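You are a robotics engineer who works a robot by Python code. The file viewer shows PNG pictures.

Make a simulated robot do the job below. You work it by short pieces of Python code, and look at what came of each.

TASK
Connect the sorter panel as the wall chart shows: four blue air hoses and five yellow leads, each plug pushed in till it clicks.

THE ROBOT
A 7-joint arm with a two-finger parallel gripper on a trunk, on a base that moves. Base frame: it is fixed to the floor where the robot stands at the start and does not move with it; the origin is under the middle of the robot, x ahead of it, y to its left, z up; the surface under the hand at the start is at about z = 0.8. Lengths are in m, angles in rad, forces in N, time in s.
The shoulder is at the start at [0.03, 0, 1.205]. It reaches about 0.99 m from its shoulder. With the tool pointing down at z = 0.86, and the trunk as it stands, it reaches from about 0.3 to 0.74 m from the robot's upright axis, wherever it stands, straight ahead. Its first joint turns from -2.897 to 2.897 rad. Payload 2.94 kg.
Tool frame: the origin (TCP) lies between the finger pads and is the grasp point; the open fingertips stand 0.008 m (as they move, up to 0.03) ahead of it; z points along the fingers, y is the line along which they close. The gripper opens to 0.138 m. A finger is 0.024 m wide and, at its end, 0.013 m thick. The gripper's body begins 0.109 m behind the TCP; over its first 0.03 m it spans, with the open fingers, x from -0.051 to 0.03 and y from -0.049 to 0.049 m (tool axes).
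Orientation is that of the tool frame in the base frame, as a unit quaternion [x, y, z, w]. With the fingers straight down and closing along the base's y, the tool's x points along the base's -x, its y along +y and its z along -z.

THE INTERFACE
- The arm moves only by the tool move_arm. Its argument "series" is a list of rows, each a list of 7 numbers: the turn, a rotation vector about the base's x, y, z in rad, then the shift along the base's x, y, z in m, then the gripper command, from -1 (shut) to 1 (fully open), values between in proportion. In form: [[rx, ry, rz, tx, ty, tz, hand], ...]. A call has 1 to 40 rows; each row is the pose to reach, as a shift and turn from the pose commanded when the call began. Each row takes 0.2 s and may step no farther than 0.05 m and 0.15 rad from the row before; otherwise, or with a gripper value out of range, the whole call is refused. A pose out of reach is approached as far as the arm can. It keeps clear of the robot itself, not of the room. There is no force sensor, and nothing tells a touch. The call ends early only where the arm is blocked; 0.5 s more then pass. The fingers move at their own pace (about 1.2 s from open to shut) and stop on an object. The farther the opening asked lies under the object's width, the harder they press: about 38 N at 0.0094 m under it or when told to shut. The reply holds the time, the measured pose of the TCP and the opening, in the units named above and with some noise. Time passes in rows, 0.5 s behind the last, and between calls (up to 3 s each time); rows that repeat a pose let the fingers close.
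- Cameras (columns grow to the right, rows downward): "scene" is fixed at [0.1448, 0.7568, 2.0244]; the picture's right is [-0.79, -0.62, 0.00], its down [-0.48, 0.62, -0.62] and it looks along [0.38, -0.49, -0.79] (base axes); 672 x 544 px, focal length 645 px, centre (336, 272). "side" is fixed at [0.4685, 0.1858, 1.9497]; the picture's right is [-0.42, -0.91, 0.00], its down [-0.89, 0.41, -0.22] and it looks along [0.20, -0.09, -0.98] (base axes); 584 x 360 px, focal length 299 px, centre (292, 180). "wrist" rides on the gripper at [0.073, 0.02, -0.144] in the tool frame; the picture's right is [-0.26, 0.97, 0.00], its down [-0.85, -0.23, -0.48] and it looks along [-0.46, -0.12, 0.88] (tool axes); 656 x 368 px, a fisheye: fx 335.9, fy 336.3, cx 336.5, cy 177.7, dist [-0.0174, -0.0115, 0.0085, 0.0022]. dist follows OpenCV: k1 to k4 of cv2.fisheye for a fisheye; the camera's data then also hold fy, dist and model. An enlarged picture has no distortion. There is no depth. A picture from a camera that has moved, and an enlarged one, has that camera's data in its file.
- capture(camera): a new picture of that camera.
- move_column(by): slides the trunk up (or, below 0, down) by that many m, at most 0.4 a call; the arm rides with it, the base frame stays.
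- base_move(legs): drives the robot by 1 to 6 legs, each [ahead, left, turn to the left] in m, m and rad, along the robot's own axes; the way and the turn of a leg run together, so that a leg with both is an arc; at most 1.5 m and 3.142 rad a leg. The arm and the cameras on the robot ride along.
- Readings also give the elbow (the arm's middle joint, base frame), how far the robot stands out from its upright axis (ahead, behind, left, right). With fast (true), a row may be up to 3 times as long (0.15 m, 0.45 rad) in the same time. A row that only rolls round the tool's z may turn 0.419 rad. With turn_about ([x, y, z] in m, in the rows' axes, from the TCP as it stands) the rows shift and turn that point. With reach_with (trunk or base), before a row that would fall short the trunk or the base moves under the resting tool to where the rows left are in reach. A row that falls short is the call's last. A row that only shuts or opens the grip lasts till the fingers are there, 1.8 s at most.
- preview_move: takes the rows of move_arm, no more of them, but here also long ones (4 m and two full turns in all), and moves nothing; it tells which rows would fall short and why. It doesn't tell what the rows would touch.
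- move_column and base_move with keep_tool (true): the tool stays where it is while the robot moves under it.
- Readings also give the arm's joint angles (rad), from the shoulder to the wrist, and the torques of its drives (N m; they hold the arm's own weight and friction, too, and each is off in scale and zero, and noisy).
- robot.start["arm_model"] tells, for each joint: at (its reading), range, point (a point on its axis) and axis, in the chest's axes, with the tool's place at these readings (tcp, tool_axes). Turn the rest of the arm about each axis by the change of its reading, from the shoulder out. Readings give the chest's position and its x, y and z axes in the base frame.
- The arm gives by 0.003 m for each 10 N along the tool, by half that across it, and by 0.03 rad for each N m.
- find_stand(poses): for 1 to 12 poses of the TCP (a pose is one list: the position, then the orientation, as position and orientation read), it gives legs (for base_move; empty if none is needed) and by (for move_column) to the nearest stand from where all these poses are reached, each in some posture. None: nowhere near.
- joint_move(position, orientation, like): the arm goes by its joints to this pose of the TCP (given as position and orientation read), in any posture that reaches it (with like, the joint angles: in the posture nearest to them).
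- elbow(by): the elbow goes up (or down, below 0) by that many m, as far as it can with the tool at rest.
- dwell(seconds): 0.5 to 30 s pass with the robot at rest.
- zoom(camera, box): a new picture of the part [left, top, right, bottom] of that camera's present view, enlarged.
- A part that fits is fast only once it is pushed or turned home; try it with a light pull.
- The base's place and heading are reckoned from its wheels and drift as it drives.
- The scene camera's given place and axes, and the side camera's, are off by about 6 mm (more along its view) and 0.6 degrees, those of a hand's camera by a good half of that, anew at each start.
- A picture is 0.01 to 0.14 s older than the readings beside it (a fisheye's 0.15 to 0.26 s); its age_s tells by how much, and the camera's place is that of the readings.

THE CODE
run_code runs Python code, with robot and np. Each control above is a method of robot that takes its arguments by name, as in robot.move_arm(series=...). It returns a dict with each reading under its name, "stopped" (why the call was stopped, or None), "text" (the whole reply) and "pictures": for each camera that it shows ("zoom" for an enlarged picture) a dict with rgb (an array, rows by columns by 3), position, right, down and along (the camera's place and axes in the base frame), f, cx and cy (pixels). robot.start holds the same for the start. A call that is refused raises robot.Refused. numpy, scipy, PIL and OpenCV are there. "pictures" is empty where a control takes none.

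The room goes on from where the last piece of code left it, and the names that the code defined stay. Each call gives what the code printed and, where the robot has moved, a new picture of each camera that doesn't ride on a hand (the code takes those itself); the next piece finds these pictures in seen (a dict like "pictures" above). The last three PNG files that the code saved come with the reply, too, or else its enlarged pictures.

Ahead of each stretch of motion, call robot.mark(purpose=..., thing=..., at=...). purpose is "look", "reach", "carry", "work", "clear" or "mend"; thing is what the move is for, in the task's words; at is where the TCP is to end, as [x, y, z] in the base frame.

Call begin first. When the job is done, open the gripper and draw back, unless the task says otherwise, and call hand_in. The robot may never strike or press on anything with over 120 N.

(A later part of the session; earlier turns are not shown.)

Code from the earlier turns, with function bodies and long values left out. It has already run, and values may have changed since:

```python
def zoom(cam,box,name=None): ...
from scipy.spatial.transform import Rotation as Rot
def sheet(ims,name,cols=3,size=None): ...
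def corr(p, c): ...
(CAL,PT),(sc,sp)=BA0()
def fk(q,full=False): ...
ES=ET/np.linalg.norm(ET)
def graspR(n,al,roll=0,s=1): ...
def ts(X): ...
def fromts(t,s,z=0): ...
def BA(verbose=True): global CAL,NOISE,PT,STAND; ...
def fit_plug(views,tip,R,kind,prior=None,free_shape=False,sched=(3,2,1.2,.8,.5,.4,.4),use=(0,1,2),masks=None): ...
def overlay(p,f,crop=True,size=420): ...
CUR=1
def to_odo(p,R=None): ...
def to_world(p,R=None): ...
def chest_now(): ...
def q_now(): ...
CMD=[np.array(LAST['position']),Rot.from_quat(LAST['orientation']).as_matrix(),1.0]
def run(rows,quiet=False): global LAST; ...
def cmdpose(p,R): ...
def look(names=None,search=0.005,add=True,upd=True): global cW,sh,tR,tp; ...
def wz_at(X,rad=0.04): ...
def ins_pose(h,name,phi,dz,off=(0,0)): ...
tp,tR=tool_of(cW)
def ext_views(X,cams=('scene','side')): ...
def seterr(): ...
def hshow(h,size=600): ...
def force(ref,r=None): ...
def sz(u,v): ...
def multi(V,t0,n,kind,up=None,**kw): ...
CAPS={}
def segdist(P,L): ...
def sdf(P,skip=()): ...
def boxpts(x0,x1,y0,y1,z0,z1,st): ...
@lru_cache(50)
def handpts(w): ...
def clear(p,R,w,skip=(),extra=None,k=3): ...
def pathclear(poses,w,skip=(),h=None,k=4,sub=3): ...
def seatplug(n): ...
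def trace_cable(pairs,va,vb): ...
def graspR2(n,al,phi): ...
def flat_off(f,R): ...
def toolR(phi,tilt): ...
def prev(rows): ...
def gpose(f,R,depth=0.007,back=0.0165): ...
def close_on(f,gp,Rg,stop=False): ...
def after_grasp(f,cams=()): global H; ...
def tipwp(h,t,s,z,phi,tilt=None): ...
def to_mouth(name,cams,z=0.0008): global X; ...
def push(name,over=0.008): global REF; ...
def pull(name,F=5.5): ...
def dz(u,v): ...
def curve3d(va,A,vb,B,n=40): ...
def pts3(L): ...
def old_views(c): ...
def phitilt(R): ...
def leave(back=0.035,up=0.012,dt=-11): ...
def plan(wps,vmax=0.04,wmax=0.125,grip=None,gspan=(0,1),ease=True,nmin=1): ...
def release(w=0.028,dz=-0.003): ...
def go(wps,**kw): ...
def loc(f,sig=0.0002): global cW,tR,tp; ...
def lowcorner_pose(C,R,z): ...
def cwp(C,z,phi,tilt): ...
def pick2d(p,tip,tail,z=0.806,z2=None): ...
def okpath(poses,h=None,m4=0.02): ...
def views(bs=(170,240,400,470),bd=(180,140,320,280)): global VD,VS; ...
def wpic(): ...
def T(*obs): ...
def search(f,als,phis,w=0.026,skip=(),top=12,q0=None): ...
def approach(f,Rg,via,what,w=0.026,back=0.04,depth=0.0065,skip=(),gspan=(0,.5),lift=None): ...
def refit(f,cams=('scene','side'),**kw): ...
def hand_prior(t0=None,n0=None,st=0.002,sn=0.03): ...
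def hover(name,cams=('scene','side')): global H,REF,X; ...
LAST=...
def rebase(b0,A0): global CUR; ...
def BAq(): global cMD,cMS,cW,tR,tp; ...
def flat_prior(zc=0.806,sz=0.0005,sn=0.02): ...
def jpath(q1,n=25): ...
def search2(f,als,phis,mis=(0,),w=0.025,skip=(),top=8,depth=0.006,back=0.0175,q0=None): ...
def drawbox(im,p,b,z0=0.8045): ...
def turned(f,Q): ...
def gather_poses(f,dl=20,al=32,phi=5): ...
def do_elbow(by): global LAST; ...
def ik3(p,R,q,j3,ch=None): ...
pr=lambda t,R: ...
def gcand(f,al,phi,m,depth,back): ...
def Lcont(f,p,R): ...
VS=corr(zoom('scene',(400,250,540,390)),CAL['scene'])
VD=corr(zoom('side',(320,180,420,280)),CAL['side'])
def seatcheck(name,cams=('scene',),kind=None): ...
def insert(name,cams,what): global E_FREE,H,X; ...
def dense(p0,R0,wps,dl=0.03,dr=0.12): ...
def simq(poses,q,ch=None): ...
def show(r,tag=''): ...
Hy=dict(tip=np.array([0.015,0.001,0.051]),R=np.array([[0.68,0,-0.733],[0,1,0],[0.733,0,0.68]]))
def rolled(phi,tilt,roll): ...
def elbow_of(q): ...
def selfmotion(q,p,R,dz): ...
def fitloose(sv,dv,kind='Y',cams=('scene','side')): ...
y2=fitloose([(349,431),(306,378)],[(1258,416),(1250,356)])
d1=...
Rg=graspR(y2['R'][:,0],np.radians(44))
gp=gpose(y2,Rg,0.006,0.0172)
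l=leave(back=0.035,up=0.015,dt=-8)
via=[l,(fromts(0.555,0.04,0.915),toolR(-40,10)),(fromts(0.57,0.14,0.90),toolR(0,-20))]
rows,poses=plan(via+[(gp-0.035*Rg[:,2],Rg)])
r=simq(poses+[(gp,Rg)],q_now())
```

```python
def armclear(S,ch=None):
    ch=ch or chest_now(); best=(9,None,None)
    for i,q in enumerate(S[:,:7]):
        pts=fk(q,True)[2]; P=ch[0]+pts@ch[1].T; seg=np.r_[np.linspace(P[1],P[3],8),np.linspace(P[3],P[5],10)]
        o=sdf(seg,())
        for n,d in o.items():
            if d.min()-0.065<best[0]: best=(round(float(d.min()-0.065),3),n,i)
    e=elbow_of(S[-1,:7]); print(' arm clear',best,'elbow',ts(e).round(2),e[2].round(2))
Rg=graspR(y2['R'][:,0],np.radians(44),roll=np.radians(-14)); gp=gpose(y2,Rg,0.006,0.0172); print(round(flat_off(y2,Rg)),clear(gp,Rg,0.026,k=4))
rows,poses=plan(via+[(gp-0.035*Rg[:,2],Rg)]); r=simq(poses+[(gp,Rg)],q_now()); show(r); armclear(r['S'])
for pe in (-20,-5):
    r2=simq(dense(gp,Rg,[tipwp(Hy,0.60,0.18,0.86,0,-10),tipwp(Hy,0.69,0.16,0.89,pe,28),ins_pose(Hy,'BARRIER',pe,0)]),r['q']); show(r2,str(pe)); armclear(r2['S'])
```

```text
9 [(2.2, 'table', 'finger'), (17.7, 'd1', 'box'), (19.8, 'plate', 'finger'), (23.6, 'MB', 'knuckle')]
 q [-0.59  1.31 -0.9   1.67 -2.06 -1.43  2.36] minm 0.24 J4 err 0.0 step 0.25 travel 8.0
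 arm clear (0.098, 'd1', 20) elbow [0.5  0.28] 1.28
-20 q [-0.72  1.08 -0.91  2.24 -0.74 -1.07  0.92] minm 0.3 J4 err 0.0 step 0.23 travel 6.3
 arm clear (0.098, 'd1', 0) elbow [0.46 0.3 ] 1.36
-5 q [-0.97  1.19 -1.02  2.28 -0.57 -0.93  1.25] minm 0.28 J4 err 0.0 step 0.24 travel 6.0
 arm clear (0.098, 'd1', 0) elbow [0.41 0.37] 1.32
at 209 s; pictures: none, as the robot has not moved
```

```python
Rg=graspR(y2['R'][:,0],np.radians(44),roll=np.radians(-12))
release(0.028,dz=-0.002); via[0]=leave(back=0.035,up=0.015,dt=-8); via[2]=(fromts(0.57,0.13,0.895),toolR(-5,-20))
rows,ok=approach(y2,Rg,via,'second plug of the lead in socket 2',w=0.028,back=0.035,depth=0.0055,skip=('Pn2',))
if ok:
    run(rows); look(add=False); wpic(); g=loc(y2); hshow(g,600)
```

```text
at grasp [(3.3, 'table', 'finger'), (19.9, 'd1', 'box'), (20.7, 'plate', 'finger')] flat 11
 clear [(6.4, 'MB', 'finger', 0), (14.5, 'd1', 'finger', 0), (28.0, 'plate', 'finger', 18), (32.8, 'table', 'finger', 18)]
 rows 20 end J [-0.61  1.32 -0.92  1.67 -2.06 -1.44  2.39] margin [2.   0.74 1.47 0.24 0.74 0.51 0.59] err 0.0 max step 0.25
t 214.2 rows 19 err mm [0.1 0.3 2.4] rot [-0.002 -0.007 -0.004] w 0.0287 J [-0.6   1.28 -0.96  1.63 -2.09 -1.5   2.41] tau [0.73, -17.52, -7.92, -0.55, -0.37, -0.66, -0.06] chest z 1.2054
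shot 79 
 pnp [0. 0. 0. 0. 0. 0.] cost 0.0 true-cmd [ 0.1 -0.2  1.9] [-3.8 -6.1 -1.6]
 seen minus known [ 0.6 -1.   4.1] [0.61]
at 214 s; pictures: scene, side, w.png, sheet.png
```

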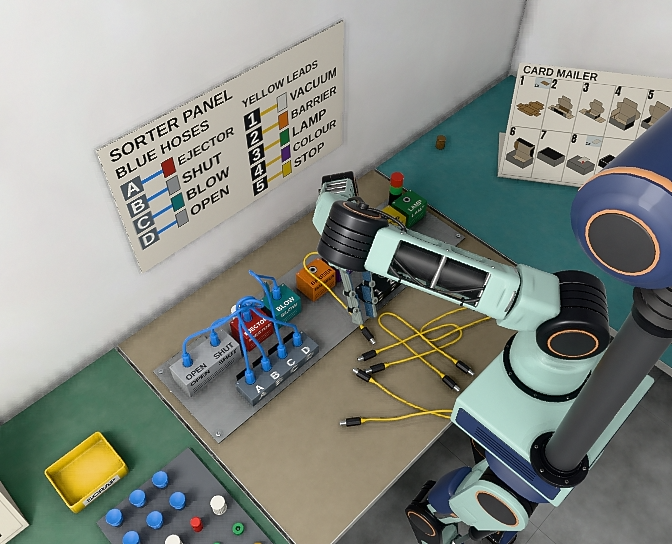

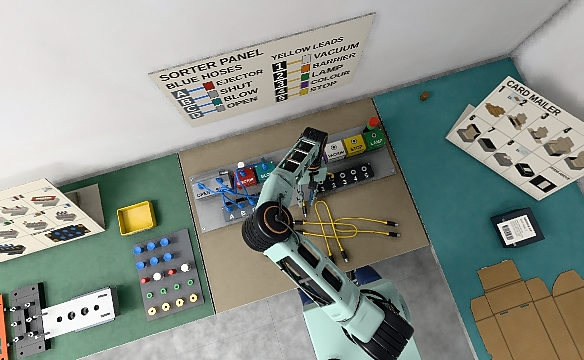

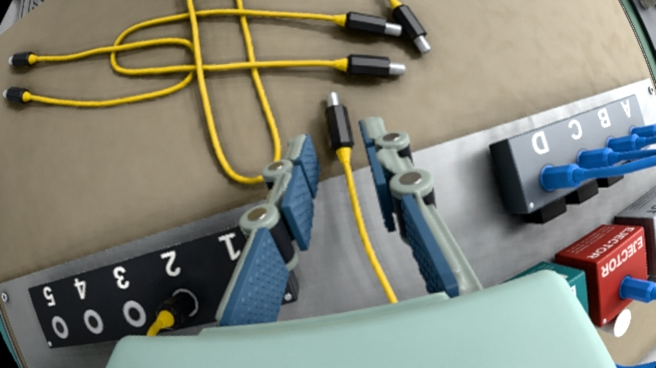

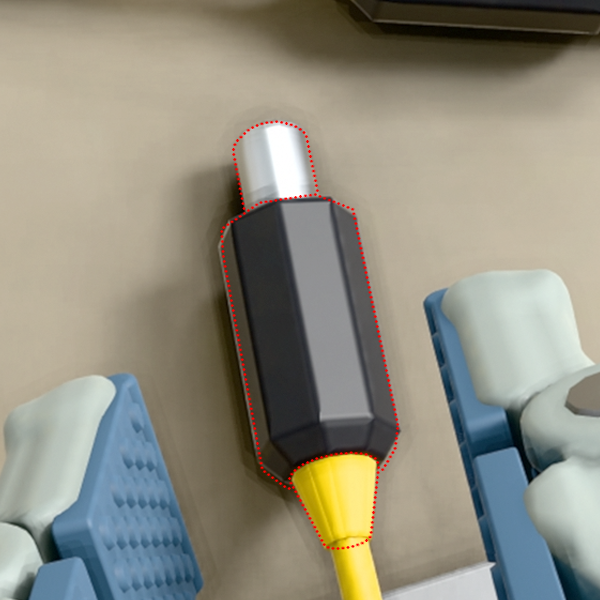

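```python
def loc2(f,sz=0.0001,ro=(0,)):
    z=wz_at(f['tip']-0.026*f['R'][:,0]); pr=lambda t,R:np.r_[(t[2]-f['tip'][2])/sz,(R[:,0]-f['R'][:,0])/0.003]
    best=None
    for r_ in ro:
        g=fit_plug([z],f['tip'],f['R']@Rot.from_rotvec([np.radians(r_),0,0]).as_matrix(),f['kind'],prior=pr,sched=(3,2,1.2,.8,.5,.4))
        if best is None or g['q'][0]>best['q'][0]: best=g
    g=best; g['vs']=[z]; print(' seen minus known',((g['tip']-f['tip'])*1000).round(1),g['q'],'flat',round(flat_off(g,tR))); return g
g=loc2(y2,ro=(-15,0,15)); 
s_=ext_views(y2['tip']-0.026*y2['R'][:,0],('scene',))[0]
sheet([overlay(g['vs'][0],g,size=700),overlay(s_,y2,size=700)],'sheet',cols=2)
```

```text
seen minus known [-0.4 -0.4  0.1] [0.63] flat -18
at 214 s; pictures: sheet.png
```

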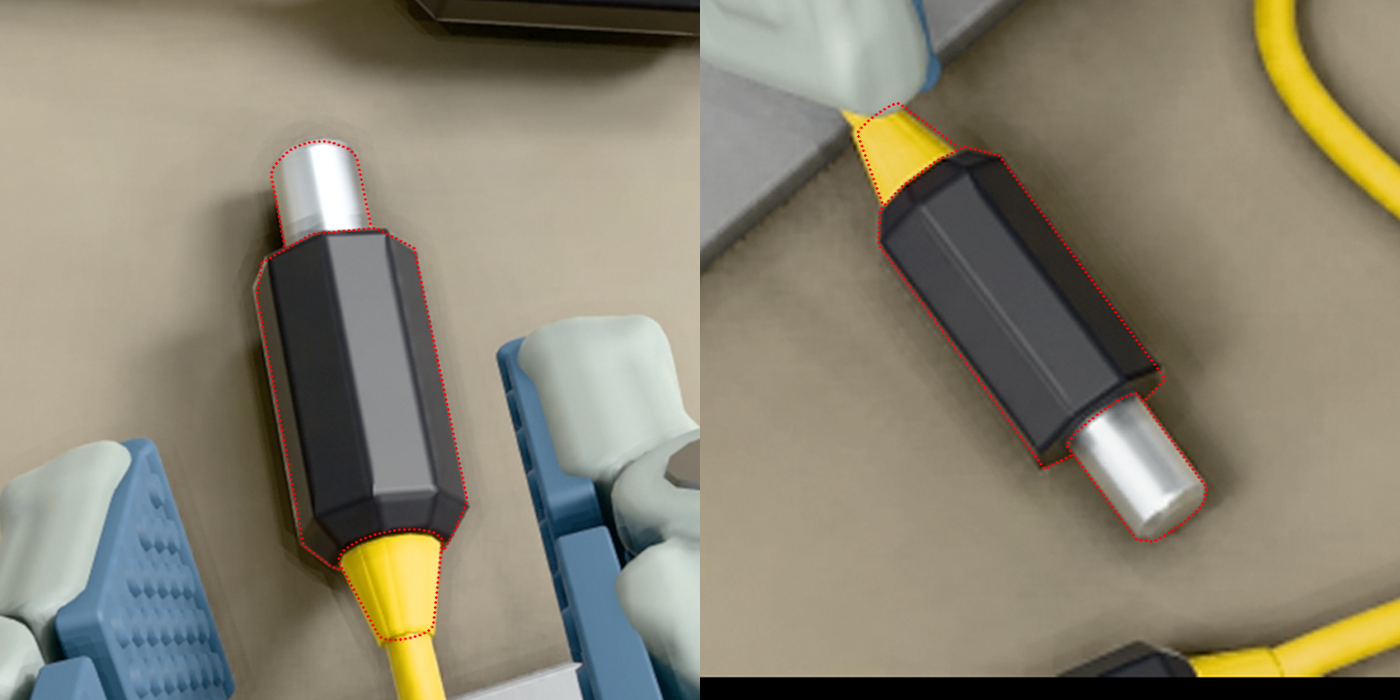

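```python
Rg=graspR(g['R'][:,0],np.radians(44),roll=np.radians(1)); gp=gpose(g,Rg,0.0065,0.0172); print(round(flat_off(g,Rg)),clear(gp,Rg,0.028))
rows,poses=plan([cmdpose(gp,Rg)],vmax=0.022); 
if okpath(poses):
    REF=LAST; close_on(g,gp,Rg); force(REF); H=after_grasp(g,cams=('scene',)); hshow(H,500)
for pe in (-20,-5,10):
    wps=[tipwp(H,0.555,0.175,0.835,5,-22),tipwp(H,0.63,0.19,0.875,0,5),tipwp(H,0.71,0.165,0.888,pe,35),ins_pose(H,'BARRIER',pe,0.009)]
    rows,poses=plan(wps); r2=simq(poses,q_now()); show(r2,str(pe)); pathclear(poses,0.016,('table','d1'),H)
```

```text
-5 [(6.8, 'table', 'finger'), (17.6, 'plate', 'finger'), (27.6, 'MB', 'knuckle')]
 rows 4 end J [-0.72  1.38 -0.98  1.63 -2.09 -1.45  2.64] margin [2.14 0.68 1.59 0.93 0.77 0.52 0.36] err 0.0 max step 0.12
t 216.0 rows 5 err mm [-0.9 -0.2  2. ] rot [-0.003 -0.008 -0.006] w 0.017 J [-0.72  1.37 -0.98  1.64 -2.09 -1.44  2.64] tau [0.63, -16.72, -8.2, -0.49, -0.5, -0.77, 0.0] chest z 1.2054
 force on hand t,s,z [ 0.4  0.3 -0.3]
shot 80 
 pnp [0. 0. 0. 0. 0. 0.] cost 0.0 true-cmd [0.6 0.3 1.4] [-3.6 -7.4 -2.6]
 before closing: grip point [-4.   0.5 28.5] n [ 0.695 -0.001  0.719]
 expected tip [16.84  1.1  50.03] 44.1
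 hand: tip [16.56  0.8  49.57] alpha 45.8 ny -0.01 q [0.35, 0.34] front gap 3.6 low depth 6.2
-20 q [-0.77  1.14 -0.97  2.26 -0.67 -1.17  0.95] minm 0.28 J4 err 0.0 step 0.26 travel 6.5
 clear [(9.5, 'BARRIER', 'plug', 14), (11.8, 'plate', 'plug', 0), (32.4, 'MB', 'knuckle', 0), (35.5, 'COLOUR', 'finger', 14)]
-5 q [-1.01  1.24 -1.05  2.3  -0.5  -0.99  1.27] minm 0.26 J4 err 0.0 step 0.27 travel 6.0
 clear [(9.5, 'BARRIER', 'plug', 13), (11.8, 'plate', 'plug', 0), (32.4, 'MB', 'knuckle', 0), (36.6, 'COLOUR', 'finger', 13)]
10 q [-1.23  1.36 -1.14  2.27 -0.53 -0.73  1.73] minm 0.29 J4 err 0.0 step 0.29 travel 5.5
 clear [(9.5, 'BARRIER', 'plug', 13), (11.8, 'plate', 'plug', 0), (32.4, 'MB', 'knuckle', 0), (38.8, 'COLOUR', 'finger', 13)]
at 216 s; pictures: scene, side, sheet.png
```

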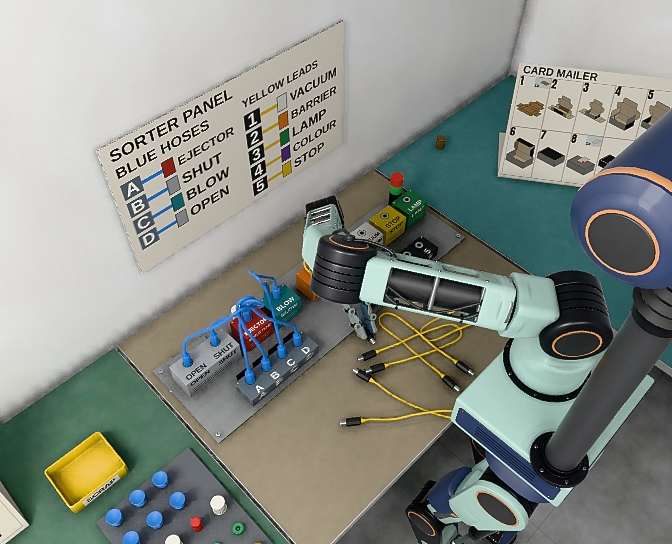

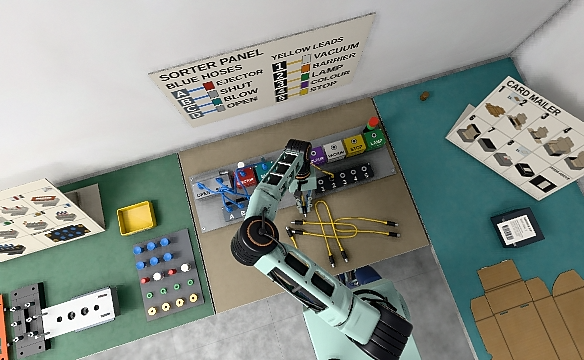

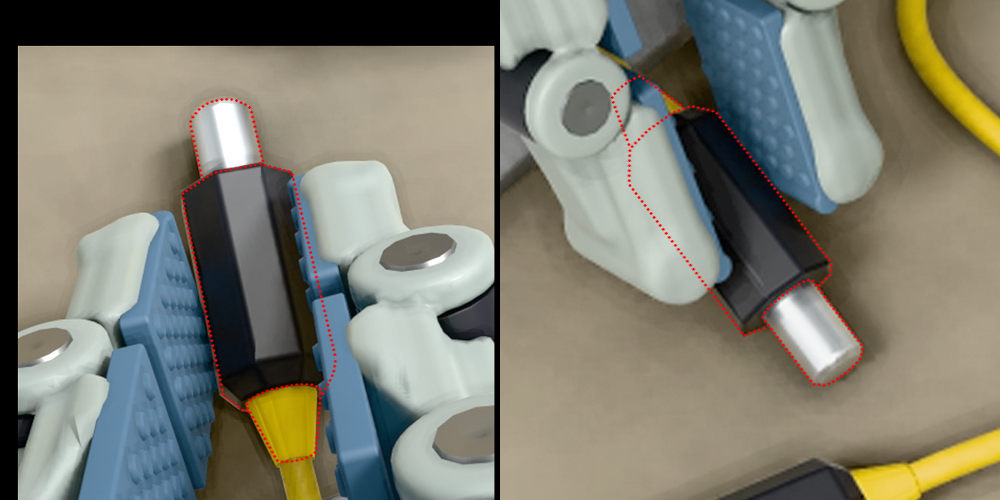

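```python
pe=-5
wps=[tipwp(H,0.55,0.18,0.85,5,-20),tipwp(H,0.61,0.195,0.925,0,8),tipwp(H,0.70,0.175,0.925,pe,35),cmdpose(*ins_pose(H,'BARRIER',pe,0.03)),cmdpose(*ins_pose(H,'BARRIER',pe,0.010))]
rows,poses=plan(wps); ok=okpath(poses,H); pathclear(poses,0.016,('table','d1'),H)
if ok:
    robot.mark(purpose='carry',thing='second plug of lead 2 to socket BARRIER',at=list(map(float,to_odo(wps[-1][0]))))
    run(rows); hover('BARRIER'); views((280,180,440,340),(265,110,375,220))
```

```text
rows 15 end J [-1.01  1.23 -1.05  2.3  -0.52 -0.99  1.28] margin [1.65 0.73 1.28 0.23 0.77 0.6  0.38] err 0.0 max step 0.29
 tip [(536, 167, 814), (556, 181, 857), (584, 188, 892), (616, 192, 921), (659, 184, 924), (705, 171, 918), (743, 150, 880), (748, 147, 868)]
 clear [(9.0, 'BARRIER', 'plug', 14), (12.8, 'plate', 'plug', 0), (33.1, 'MB', 'knuckle', 0), (36.1, 'COLOUR', 'finger', 14)]
t 219.5 rows 15 err mm [-1.1  1.4  2.9] rot [ 0.003 -0.003  0.003] w 0.017 J [-1.03  1.27 -1.08  2.31 -0.52 -1.01  1.32] tau [2.15, -13.53, -9.09, -0.21, 0.98, -0.22, 0.03] chest z 1.2051
shot 81 BARRIER(3.7,-1.6) COLOUR(3.4,-2.8) VACUUM(3.0,-3.8) STOP(2.6,-4.6) LAMP(2.2,-5.2) n3(1.3,-3.1)
 pnp [ 0.8 -2.2 -0.3  0.2  1.2 -2. ] cost 6.9 true-cmd [-0.3  2.4  1.6] [-0.5 -3.8  1.3]
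 hand: tip [17.66  0.76 48.06] alpha 47.6 ny -0.007 q [0.36, 0.22, 0.21] front gap 3.0 low depth 7.1
 tip-socket t,s [-3.23  2.04] z 10.37 axis [-0.035  0.003]
at 220 s; pictures: scene, side, w.png, sheet.png, views.png
```

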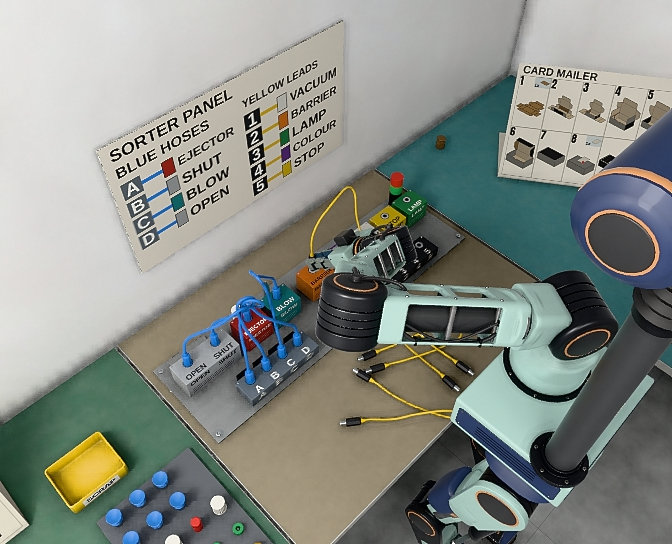

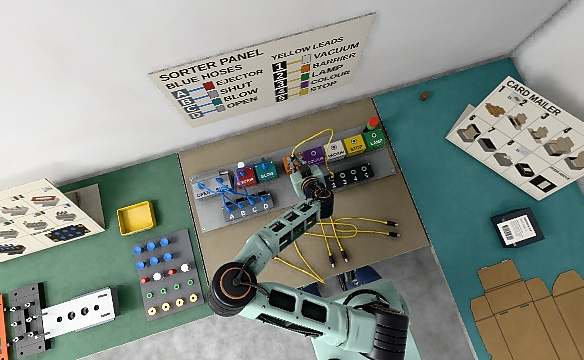

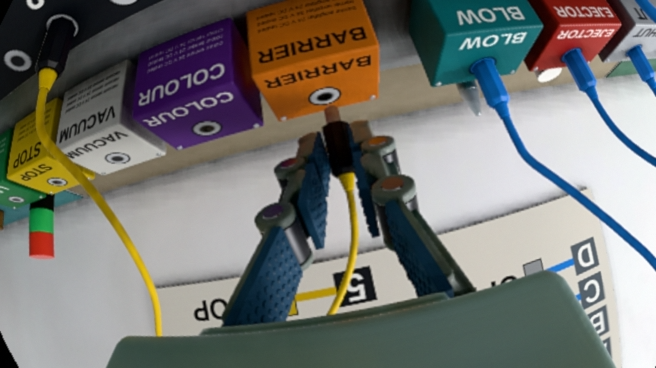

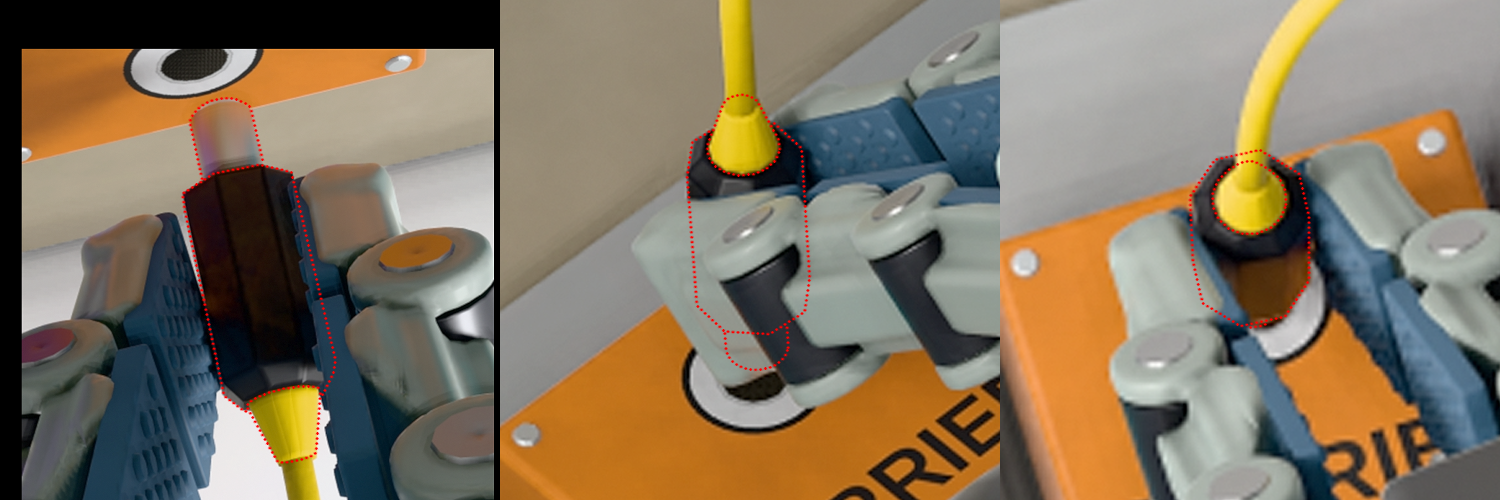

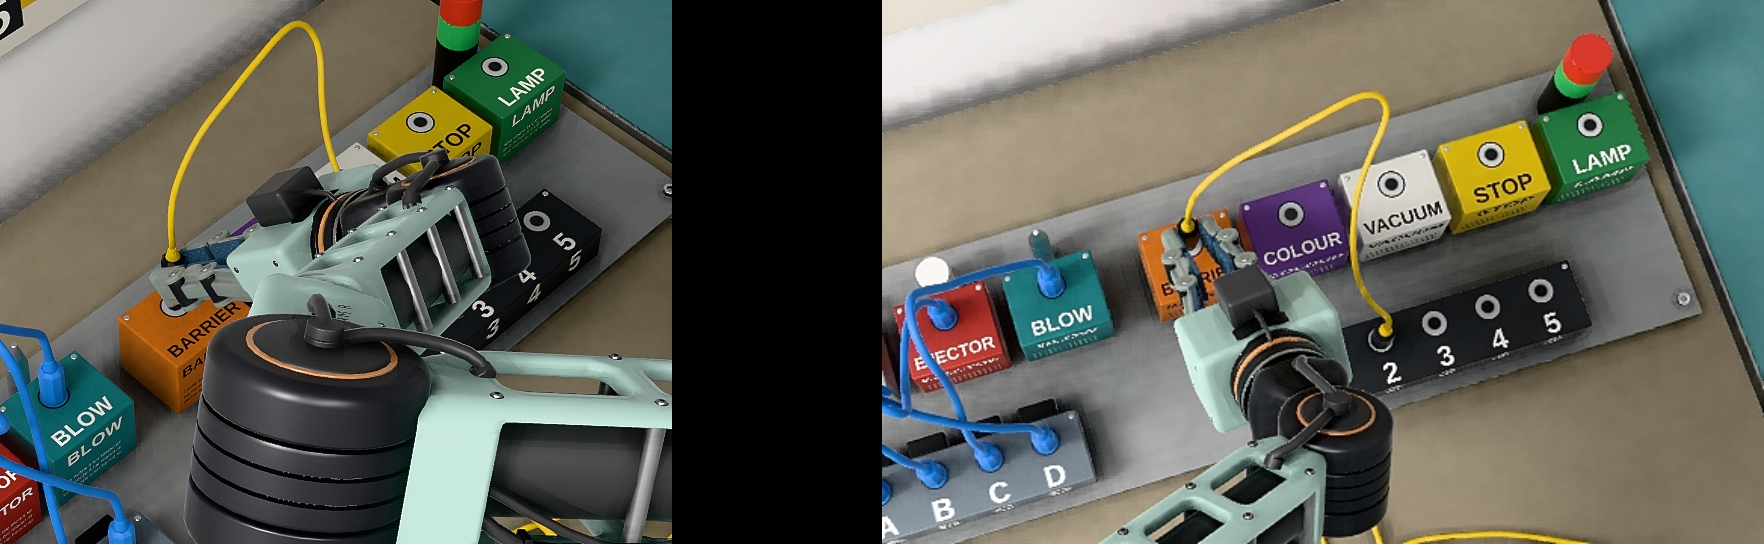

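```python
done=insert('BARRIER',('scene','side'),'yellow lead')
```

```text
t 220.5 rows 2 err mm [ 0.8 -0.1  2.4] rot [ 0.004 -0.008 -0.001] w 0.017 J [-1.03  1.32 -1.06  2.31 -0.43 -1.05  1.3 ] tau [1.46, -13.86, -8.77, 0.19, 1.1, -0.16, -0.05] chest z 1.2033
shot 82 COLOUR(1.1,-1.7) VACUUM(1.3,-2.5) LAMP(1.7,-4.6)
 pnp [ 0.8 -0.7  0.4  0.4  0.3  1. ] cost 1.6 true-cmd [0.2 2.  1. ] [ 2.7 -7.5  0.4]
 hand: tip [17.67  0.76 47.94] alpha 47.2 ny -0.009 q [0.43, 0.22, 0.23] front gap 3.0 low depth 7.3
 tip-socket t,s [ 0.66 -0.19] z 0.41 axis [0.009 0.002]
t 222.1 rows 7 err mm [-1.2  0.4 10.8] rot [ 0.007 -0.028  0.002] w 0.017 J [-1.02  1.36 -1.02  2.3  -0.36 -1.07  1.27] tau [1.8, -8.04, -2.18, 1.15, -1.31, 0.88, -0.03] chest z 1.202
 force on hand t,s,z [-0.8  0.4 14.7]
shot 83 COLOUR(3.0,-1.8) VACUUM(2.5,-2.1) STOP(2.3,-2.3) n1(1.5,-1.2)
 pnp [ 0.9 -0.7 -0.8  2.7 -1.5 -1.6] cost 5.9 true-cmd [0.  2.  8.6] [  2.1 -20.7   1.3]
 tip-socket t,s [ 0.36 -0.01] z -13.25 axis [0.022 0.003]
t 222.7 rows 2 err mm [ 0.4  1.2 -1.9] rot [ 0.005 -0.004  0.001] w 0.017 J [-1.02  1.36 -1.02  2.29 -0.39 -1.06  1.29] tau [1.31, -15.3, -11.04, 2.0, 1.59, -0.45, -0.04] chest z 1.2085
 force on hand t,s,z [ 6.   0.2 -8.5]
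shot 84 COLOUR(2.6,-2.5) VACUUM(2.5,-2.9) n1(1.9,-3.0)
 pnp [ 2.  -2.2 -1.1 -4.8 -1.5 -0. ] cost 15.0 true-cmd [ 0.5  2.2 -2.4] [ 2.5 -5.7 -0.1]
 tip-socket t,s [0.19 0.21] z -13.24 axis [0.007 0.002]
SEATED
at 223 s; pictures: scene, side, sheet.png
```

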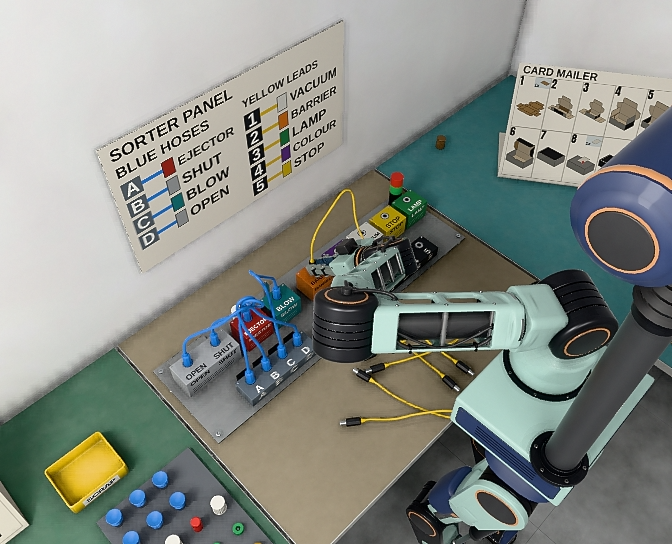

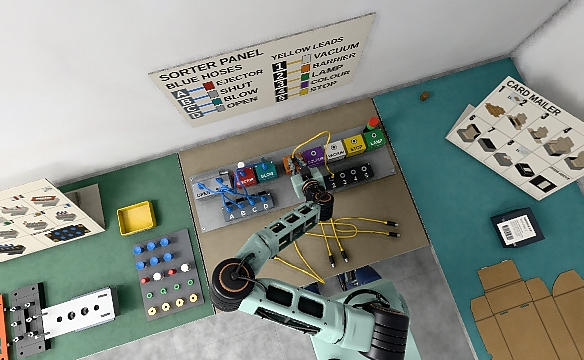

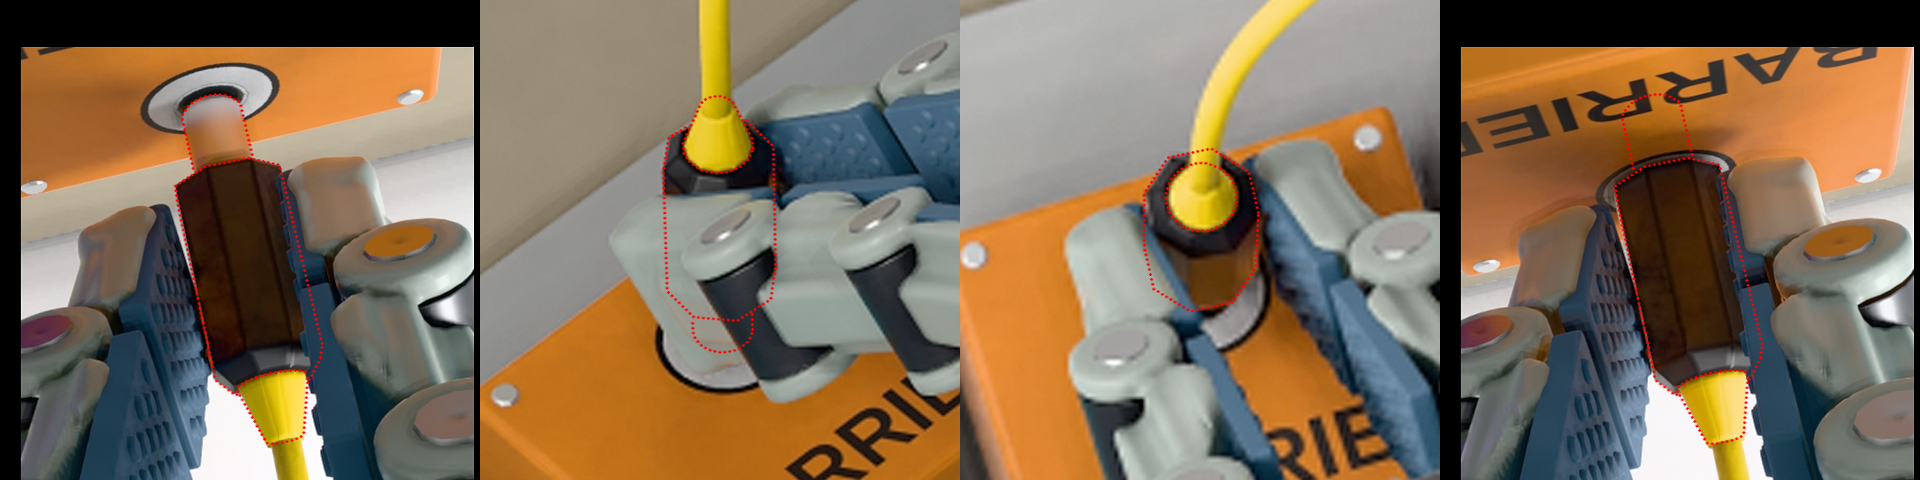

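```python
seatplug('BARRIER'); CAPS['d1']=(np.array([fromts(*p) for p in [(.64,.026,.875),(.68,.035,.92),(.73,.02,.97),(.76,.02,1.0),(.77,.09,.98),(.75,.147,.90)]]),0.004)
release(0.028,dz=-0.003); l=leave(back=0.045,up=0.03,dt=-12); l=(l[0]+0.015*ES,l[1]); rows,poses=plan([l]); pathclear(poses,0.028,('PBARRIER',)); run(rows)
pc,Rc=to_world(CMD[0],CMD[1]); print(ts(pc),pc[2])
pathclear([(pc+fromts(-0.16*a,-0.06*a,0),Rc) for a in np.linspace(0,1,9)],0.028,('PBARRIER',))
print(STAND,CUR,LAST['robot x, y, heading'])
views((280,170,470,360),(265,110,385,230))
```

```text
clear [(5.2, 'BARRIER', 'finger', 0), (13.7, 'd1', 'finger', 1), (18.7, 'COLOUR', 'finger', 0), (48.9, 'BL', 'finger', 1)]
t 224.7 rows 4 err mm [-0.1 -0.2  0.8] rot [ 0.002 -0.008 -0.004] w 0.0279 J [-1.08  1.11 -1.13  2.34 -0.84 -0.87  1.44] tau [1.66, -12.68, -8.18, -0.46, 0.64, -0.04, 0.09] chest z 1.2056
[0.6857 0.1538] 0.9256544776377281
 clear [(33.4, 'd1', 'finger', 0), (36.9, 'BARRIER', 'finger', 0), (46.8, 'COLOUR', 'finger', 0), (55.9, 'BL', 'finger', 0)]
{0: array([-0., -0.,  0.]), 1: array([-0.0009,  0.0007,  0.0025]), 2: array([-0.0001, -0.001 ,  0.0025])} 2 [0.1769, 0.0797, -0.117]
at 225 s; pictures: scene, side, views.png
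```

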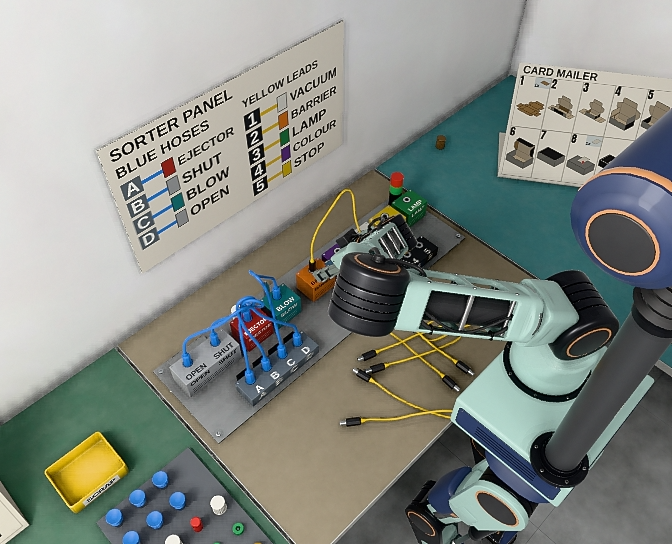

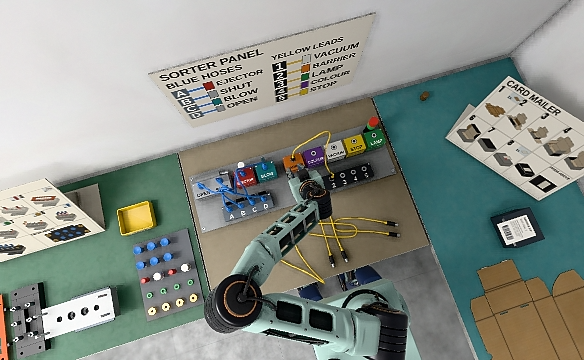

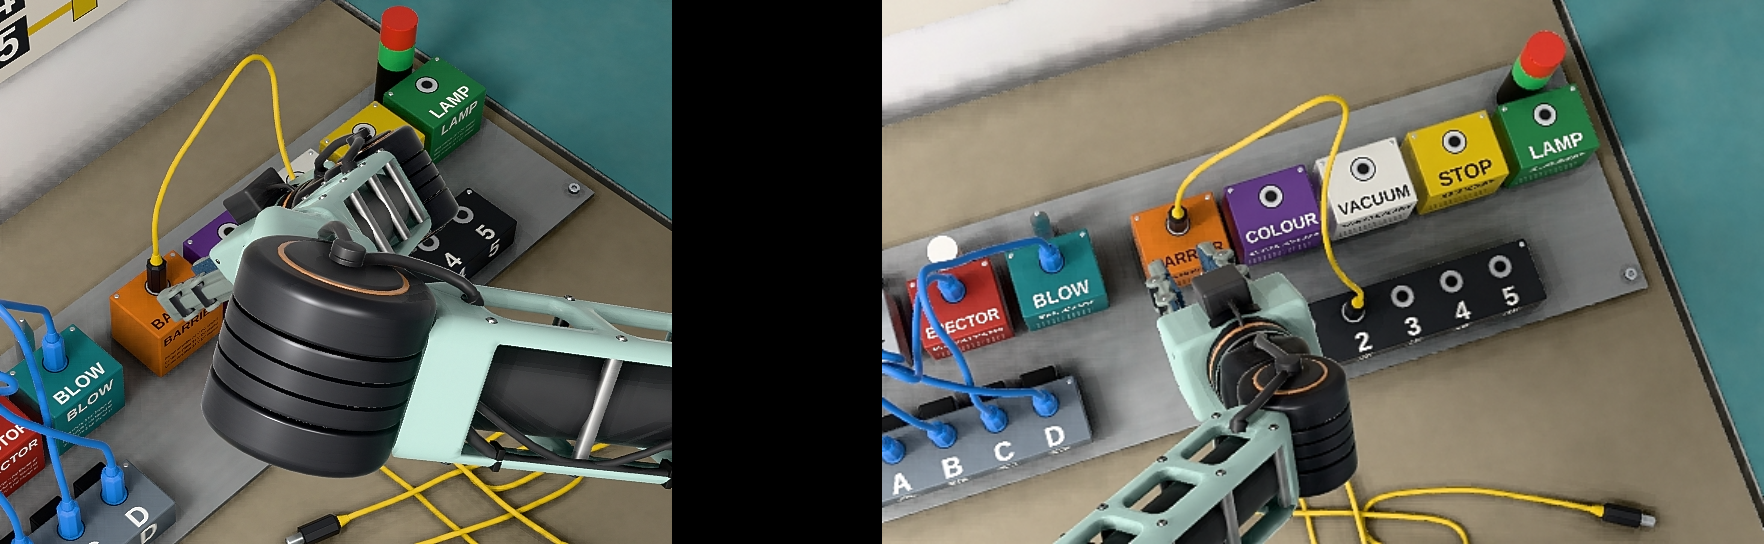

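```python
VS=corr(zoom('scene',(325,340,425,440)),CAL['scene']); sheet([VS],'views',cols=1)
```

```text
at 225 s; pictures: views.png
```

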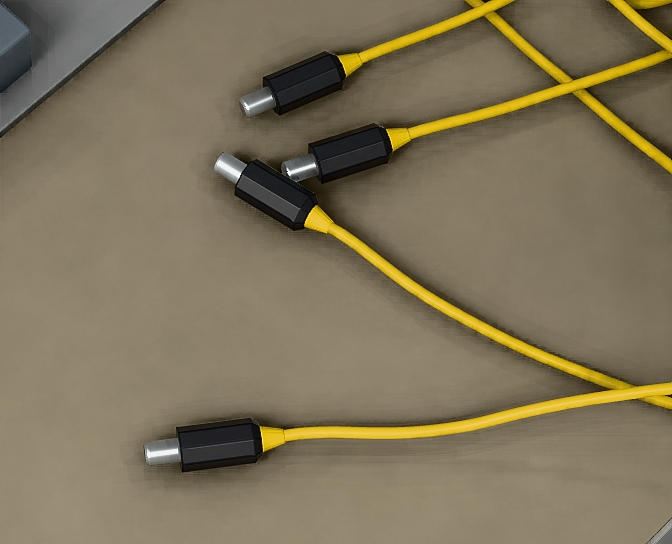

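```python
def fitflat(view,tip,tail,cams,sn=0.03):
    t0,n0=pick2d(view,tip,tail); return multi(ext_views(t0-0.026*n0,cams),t0,n0,'Y',prior=flat_prior(sn=sn),sched=(3,2,1.2,.8,.5,.4))
F2b=fitflat(VS,(146,453),(285,436),('scene',)); F2a=fitflat(VS,(218,163),(331,228),('scene',)); F3a=fitflat(VS,(242,106),(361,59),('scene',)); F3b=fitflat(VS,(284,171),(410,134),('scene',))
sheet([overlay(f['vs'][0],f,size=450) for f in (F2b,F2a,F3a,F3b)],'sheet',cols=4)
qq=q_now(); pp,RR,pts,axs=fk(qq,True); WC=RR.T@(pts[5]-pp); print('wrist centre in tool',WC.round(3), 'shoulder',ts(chest_now()[0]+chest_now()[1]@pts[1]))
def wristc(p,R): return p+R@WC
tg={}
for nm,f in dict(Y2b=F2b,Y2a=F2a,Y3a=F3a).items():
    R=graspR(f['R'][:,0],np.radians(44)); tg[nm]=wristc(gpose(f,R)-0.035*R[:,2],R)
for nm,tip,n in [('Y5b',PT['Y5b'],fromts(-0.3,-0.95,0)),('Y4b',PT['Y4b'],fromts(-1,0,0))]:
    R=graspR(n,np.radians(44)); tg[nm]=wristc(tip-0.05*R[:,2]-0.035*R[:,2],R)
for nm,ph in [('n4',0),('n4',-70),('n1',20),('n3',0),('n5',-60),('COLOUR',20),('VACUUM',-50),('STOP',-45),('LAMP',-30),('LAMP',-45)]: tg[nm+str(ph)]=wristc(*ins_pose(Hy,nm,ph,0))
for st in [(0.06,0.05),(0.03,0.04),(0.01,0.04),(0.03,0.0)]:
    S_=fromts(st[0],st[1],1.205); print(st,{k:round(float(np.linalg.norm(v-S_)),2) for k,v in tg.items()})
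```

```text
length 52.8
 plug tip t,s [0.4499 0.3544] z 0.8056 n t,s [0.596 0.803] nz -0.002 q [0.64]
 length 52.5
 plug tip t,s [0.5185 0.2445] z 0.8046 n t,s [0.985 0.162] nz -0.052 q [0.67]
 length 53.6
 plug tip t,s [0.529  0.2209] z 0.8047 n t,s [0.338 0.94 ] nz -0.045 q [0.67]
 length 53.6
 plug tip t,s [0.4966 0.2302] z 0.8045 n t,s [0.434 0.9  ] nz -0.043 q [0.63]
wrist centre in tool [-0.    -0.    -0.272] shoulder [0.1949 0.1024]
(0.06, 0.05) {'Y2b': 0.3, 'Y2a': 0.3, 'Y3a': 0.42, 'Y5b': 0.41, 'Y4b': 0.55, 'n40': 0.41, 'n4-70': 0.61, 'n120': 0.41, 'n30': 0.4, 'n5-60': 0.6, 'COLOUR20': 0.51, 'VACUUM-50': 0.61, 'STOP-45': 0.63, 'LAMP-30': 0.62, 'LAMP-45': 0.67}
(0.03, 0.04) {'Y2b': 0.32, 'Y2a': 0.33, 'Y3a': 0.44, 'Y5b': 0.44, 'Y4b': 0.58, 'n40': 0.43, 'n4-70': 0.63, 'n120': 0.44, 'n30': 0.42, 'n5-60': 0.61, 'COLOUR20': 0.54, 'VACUUM-50': 0.63, 'STOP-45': 0.65, 'LAMP-30': 0.64, 'LAMP-45': 0.69}
(0.01, 0.04) {'Y2b': 0.34, 'Y2a': 0.34, 'Y3a': 0.46, 'Y5b': 0.46, 'Y4b': 0.6, 'n40': 0.45, 'n4-70': 0.64, 'n120': 0.46, 'n30': 0.44, 'n5-60': 0.63, 'COLOUR20': 0.56, 'VACUUM-50': 0.65, 'STOP-45': 0.67, 'LAMP-30': 0.65, 'LAMP-45': 0.7}
(0.03, 0.0) {'Y2b': 0.34, 'Y2a': 0.35, 'Y3a': 0.44, 'Y5b': 0.44, 'Y4b': 0.58, 'n40': 0.42, 'n4-70': 0.61, 'n120': 0.45, 'n30': 0.42, 'n5-60': 0.59, 'COLOUR20': 0.55, 'VACUUM-50': 0.62, 'STOP-45': 0.63, 'LAMP-30': 0.62, 'LAMP-45': 0.67}
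at 225 s; pictures: sheet.png
```

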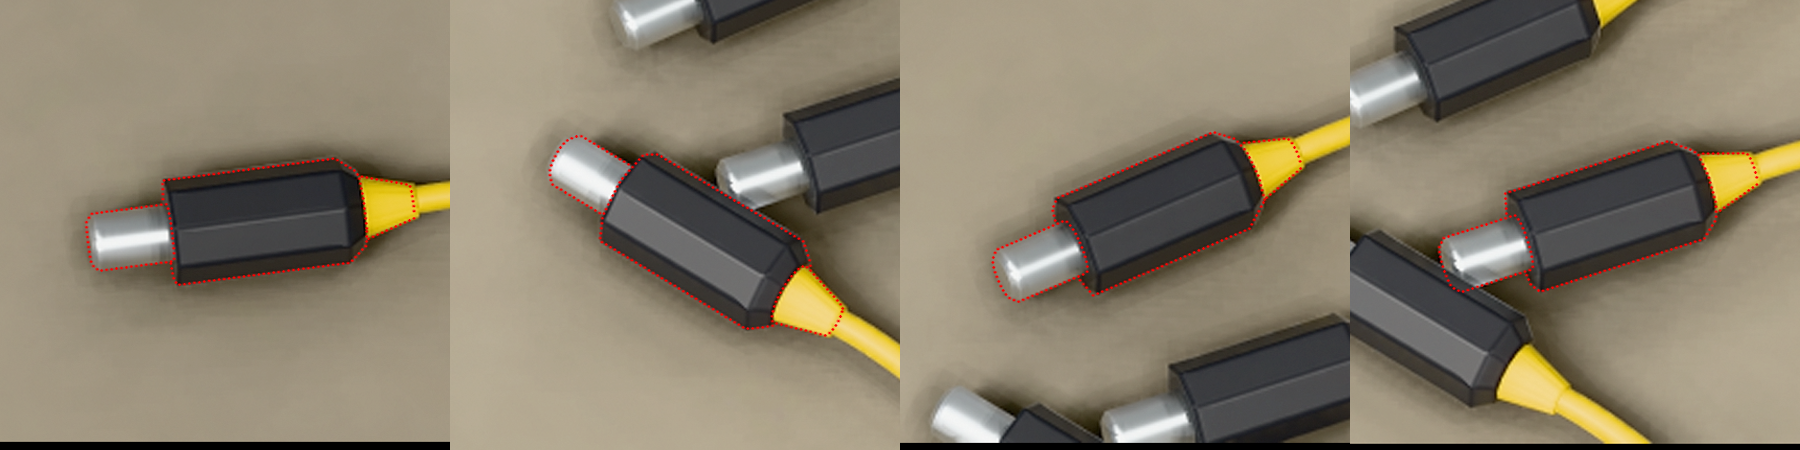

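```python
pc,Rc=to_world(CMD[0],CMD[1]); pathclear([(pc+fromts(-0.155*a,-0.09*a,0),Rc) for a in np.linspace(0,1,9)],0.028,('PBARRIER',))
b0=np.array(LAST['chest position']); A0=np.array(LAST['chest axes']).T
robot.mark(purpose='reach',thing='second yellow lead (base backs off for room)',at=list(map(float,to_odo(pc+fromts(-0.155,-0.09,0)))))
r=robot.base_move(legs=[[-0.156,-0.088,0.0]]); LAST=r; print(r['stopped'],r['robot x, y, heading'],r['text'][:200])
rebase(b0,A0); look(search=0.012); wpic()
```

```text
clear [(33.4, 'd1', 'finger', 0), (36.9, 'BARRIER', 'finger', 0), (46.8, 'COLOUR', 'finger', 0), (55.9, 'BL', 'finger', 0)]
None [0.016, 0.0137, -0.117] t: 226.5
position: [0.5376, -0.0046, 0.9286]
orientation: [0.028, 0.951, -0.004, 0.308]
width: 0.0279
joint angles: [-1.079, 1.11, -1.124, 2.342, -0.836, -0.876, 1.44]
joint torques: [1.25, -12.92, -8
cmd-read [-0.5331  0.8218 -2.9455]
shot 85 COLOUR(0.2,-0.6) STOP(0.1,-0.7) LAMP(-0.0,-0.8) n1(0.1,-0.5) n3(0.1,-0.6) n4(0.1,-0.6) n5(0.1,-0.6)
 pnp [ 0.2 -0.3  0.1 -0.2  0.9 -0.3] cost 0.8 true-cmd [-0.   0.9  0.5] [ 1.9 -6.7 -2.8]
at 226 s; pictures: scene, side, w.png
```

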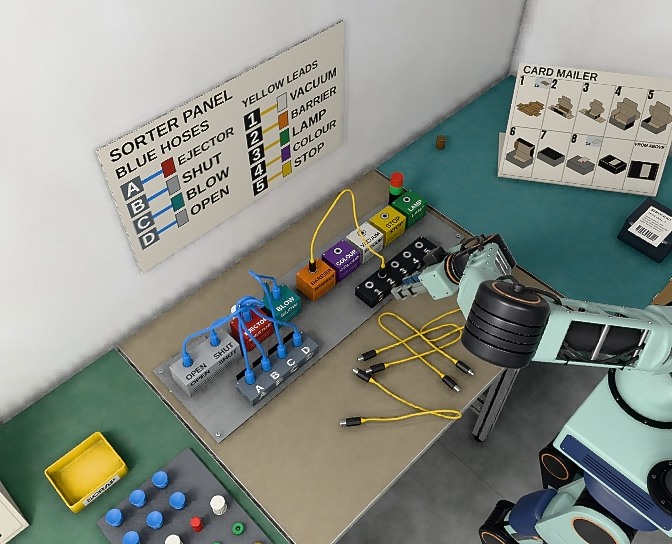

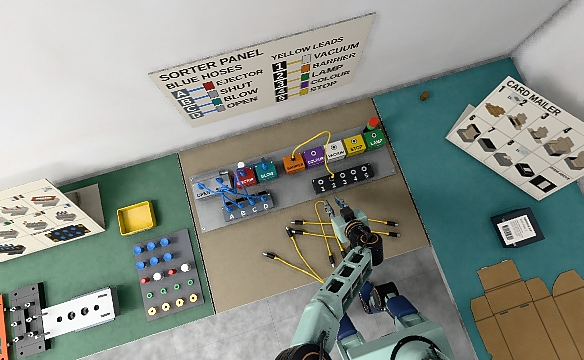

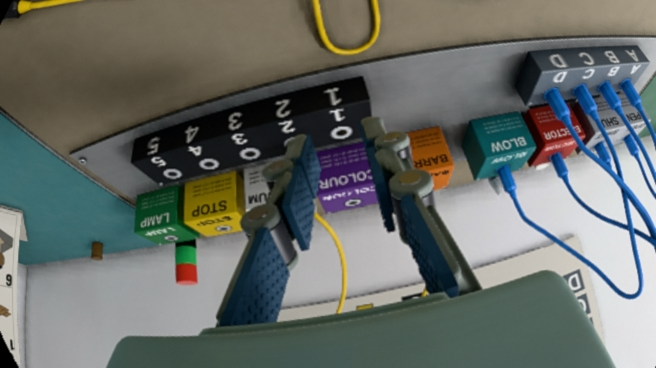

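```python
views((280,170,470,360),(265,110,385,230))
F2b=multi(ext_views(F2b['tip']-0.026*F2b['R'][:,0]),F2b['tip'],F2b['R'][:,0],'Y',prior=flat_prior(sn=0.03),sched=(3,2,1.2,.8,.5,.4))
Rg=graspR(F2b['R'][:,0],np.radians(44)); gp=gpose(F2b,Rg,0.006,0.0172); print(np.round(phitilt(Rg)[:2]),round(flat_off(F2b,Rg)))
pc,Rc=to_world(CMD[0],CMD[1]); res={}
for nm,via in [('-',[(fromts(0.50,0.15,0.92),rolled(-20,38,-60)),(fromts(0.44,0.24,0.90),rolled(-40,42,-125))]),('+',[(fromts(0.50,0.15,0.92),rolled(-20,38,60)),(fromts(0.44,0.24,0.90),rolled(-40,42,125))])]:
  for el in (0,0.2):
    q0=q_now() if el==0 else selfmotion(q_now(),pc,Rc,el)
    r=simq(dense(pc,Rc,via+[(gp-0.035*Rg[:,2],Rg),(gp,Rg)]),q0); show(r,nm+str(el)); armclear(r['S'])
    if r['m'].min()>0.03:
        for cn,ws in [('ccw',[(0.45,0.33,0.87,127,-25),(0.47,0.29,1.0,90,-3),(0.50,0.20,1.11,20,8),(0.54,0.06,1.14,-50,20),(0.56,-0.06,1.13,-80,35)]),('cw',[(0.45,0.33,0.87,130,-25),(0.47,0.29,1.0,160,-3),(0.50,0.20,1.11,205,8),(0.54,0.06,1.14,250,20),(0.56,-0.06,1.13,280,35)])]:
            r2=simq(dense(gp,Rg,[tipwp(Hy,*w) for w in ws]+[ins_pose(Hy,'n4',-80,0)]),r['q']); show(r2,'    '+cn)
```

```text
plug tip t,s [0.4494 0.3547] z 0.8067 n t,s [0.595 0.804] nz 0.002 q [0.6, 0.35]
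[126. -46.] -9
-0 q [-1.82  2.06 -1.15  2.3  -0.14 -1.55 -1.49] minm 0.0 J2 err 0.0 step 0.12 travel 6.9
 arm clear (0.156, 'table', 35) elbow [-0.01  0.32] 1.02
-0.2 q [-1.29  1.3  -0.74  2.3  -0.4  -1.28 -2.4 ] minm 0.09 J4 err 0.0 step 0.09 travel 7.0
 arm clear (0.156, 'table', 35) elbow [0.16 0.35] 1.28
    ccw q [ 0.54  1.53  0.61  0.44 -2.86 -1.65 -3.  ] minm 0.0 J5 err 0.6124 step 0.37 travel 17.7
    cw q [ 0.04  1.44 -0.93  1.11 -1.53 -1.66  0.66] minm 0.1 J6 err 0.0 step 0.32 travel 13.4
+0 q [-0.44  1.    0.05  2.3  -0.36 -0.94  3.  ] minm 0.0 J7 err 0.0001 step 0.13 travel 5.0
 arm clear (0.156, 'table', 25) elbow [0.33 0.16] 1.37
+0.2 q [ 0.44  1.44  0.86  2.3   0.1  -0.79  1.74] minm 0.09 J4 err 0.0 step 0.08 travel 5.2
 arm clear (0.156, 'table', 25) elbow [ 0.38 -0.11] 1.23
    ccw q [ 0.38  1.23 -0.18  1.11  0.94  1.27 -2.36] minm 0.25 J4 err 0.0 step 0.68 travel 19.3
    cw q [ 0.96  1.51  1.08  1.11  2.69 -1.11  1.46] minm 0.0 J5 err 0.0004 step 0.53 travel 13.7
at 226 s; pictures: views.png
```

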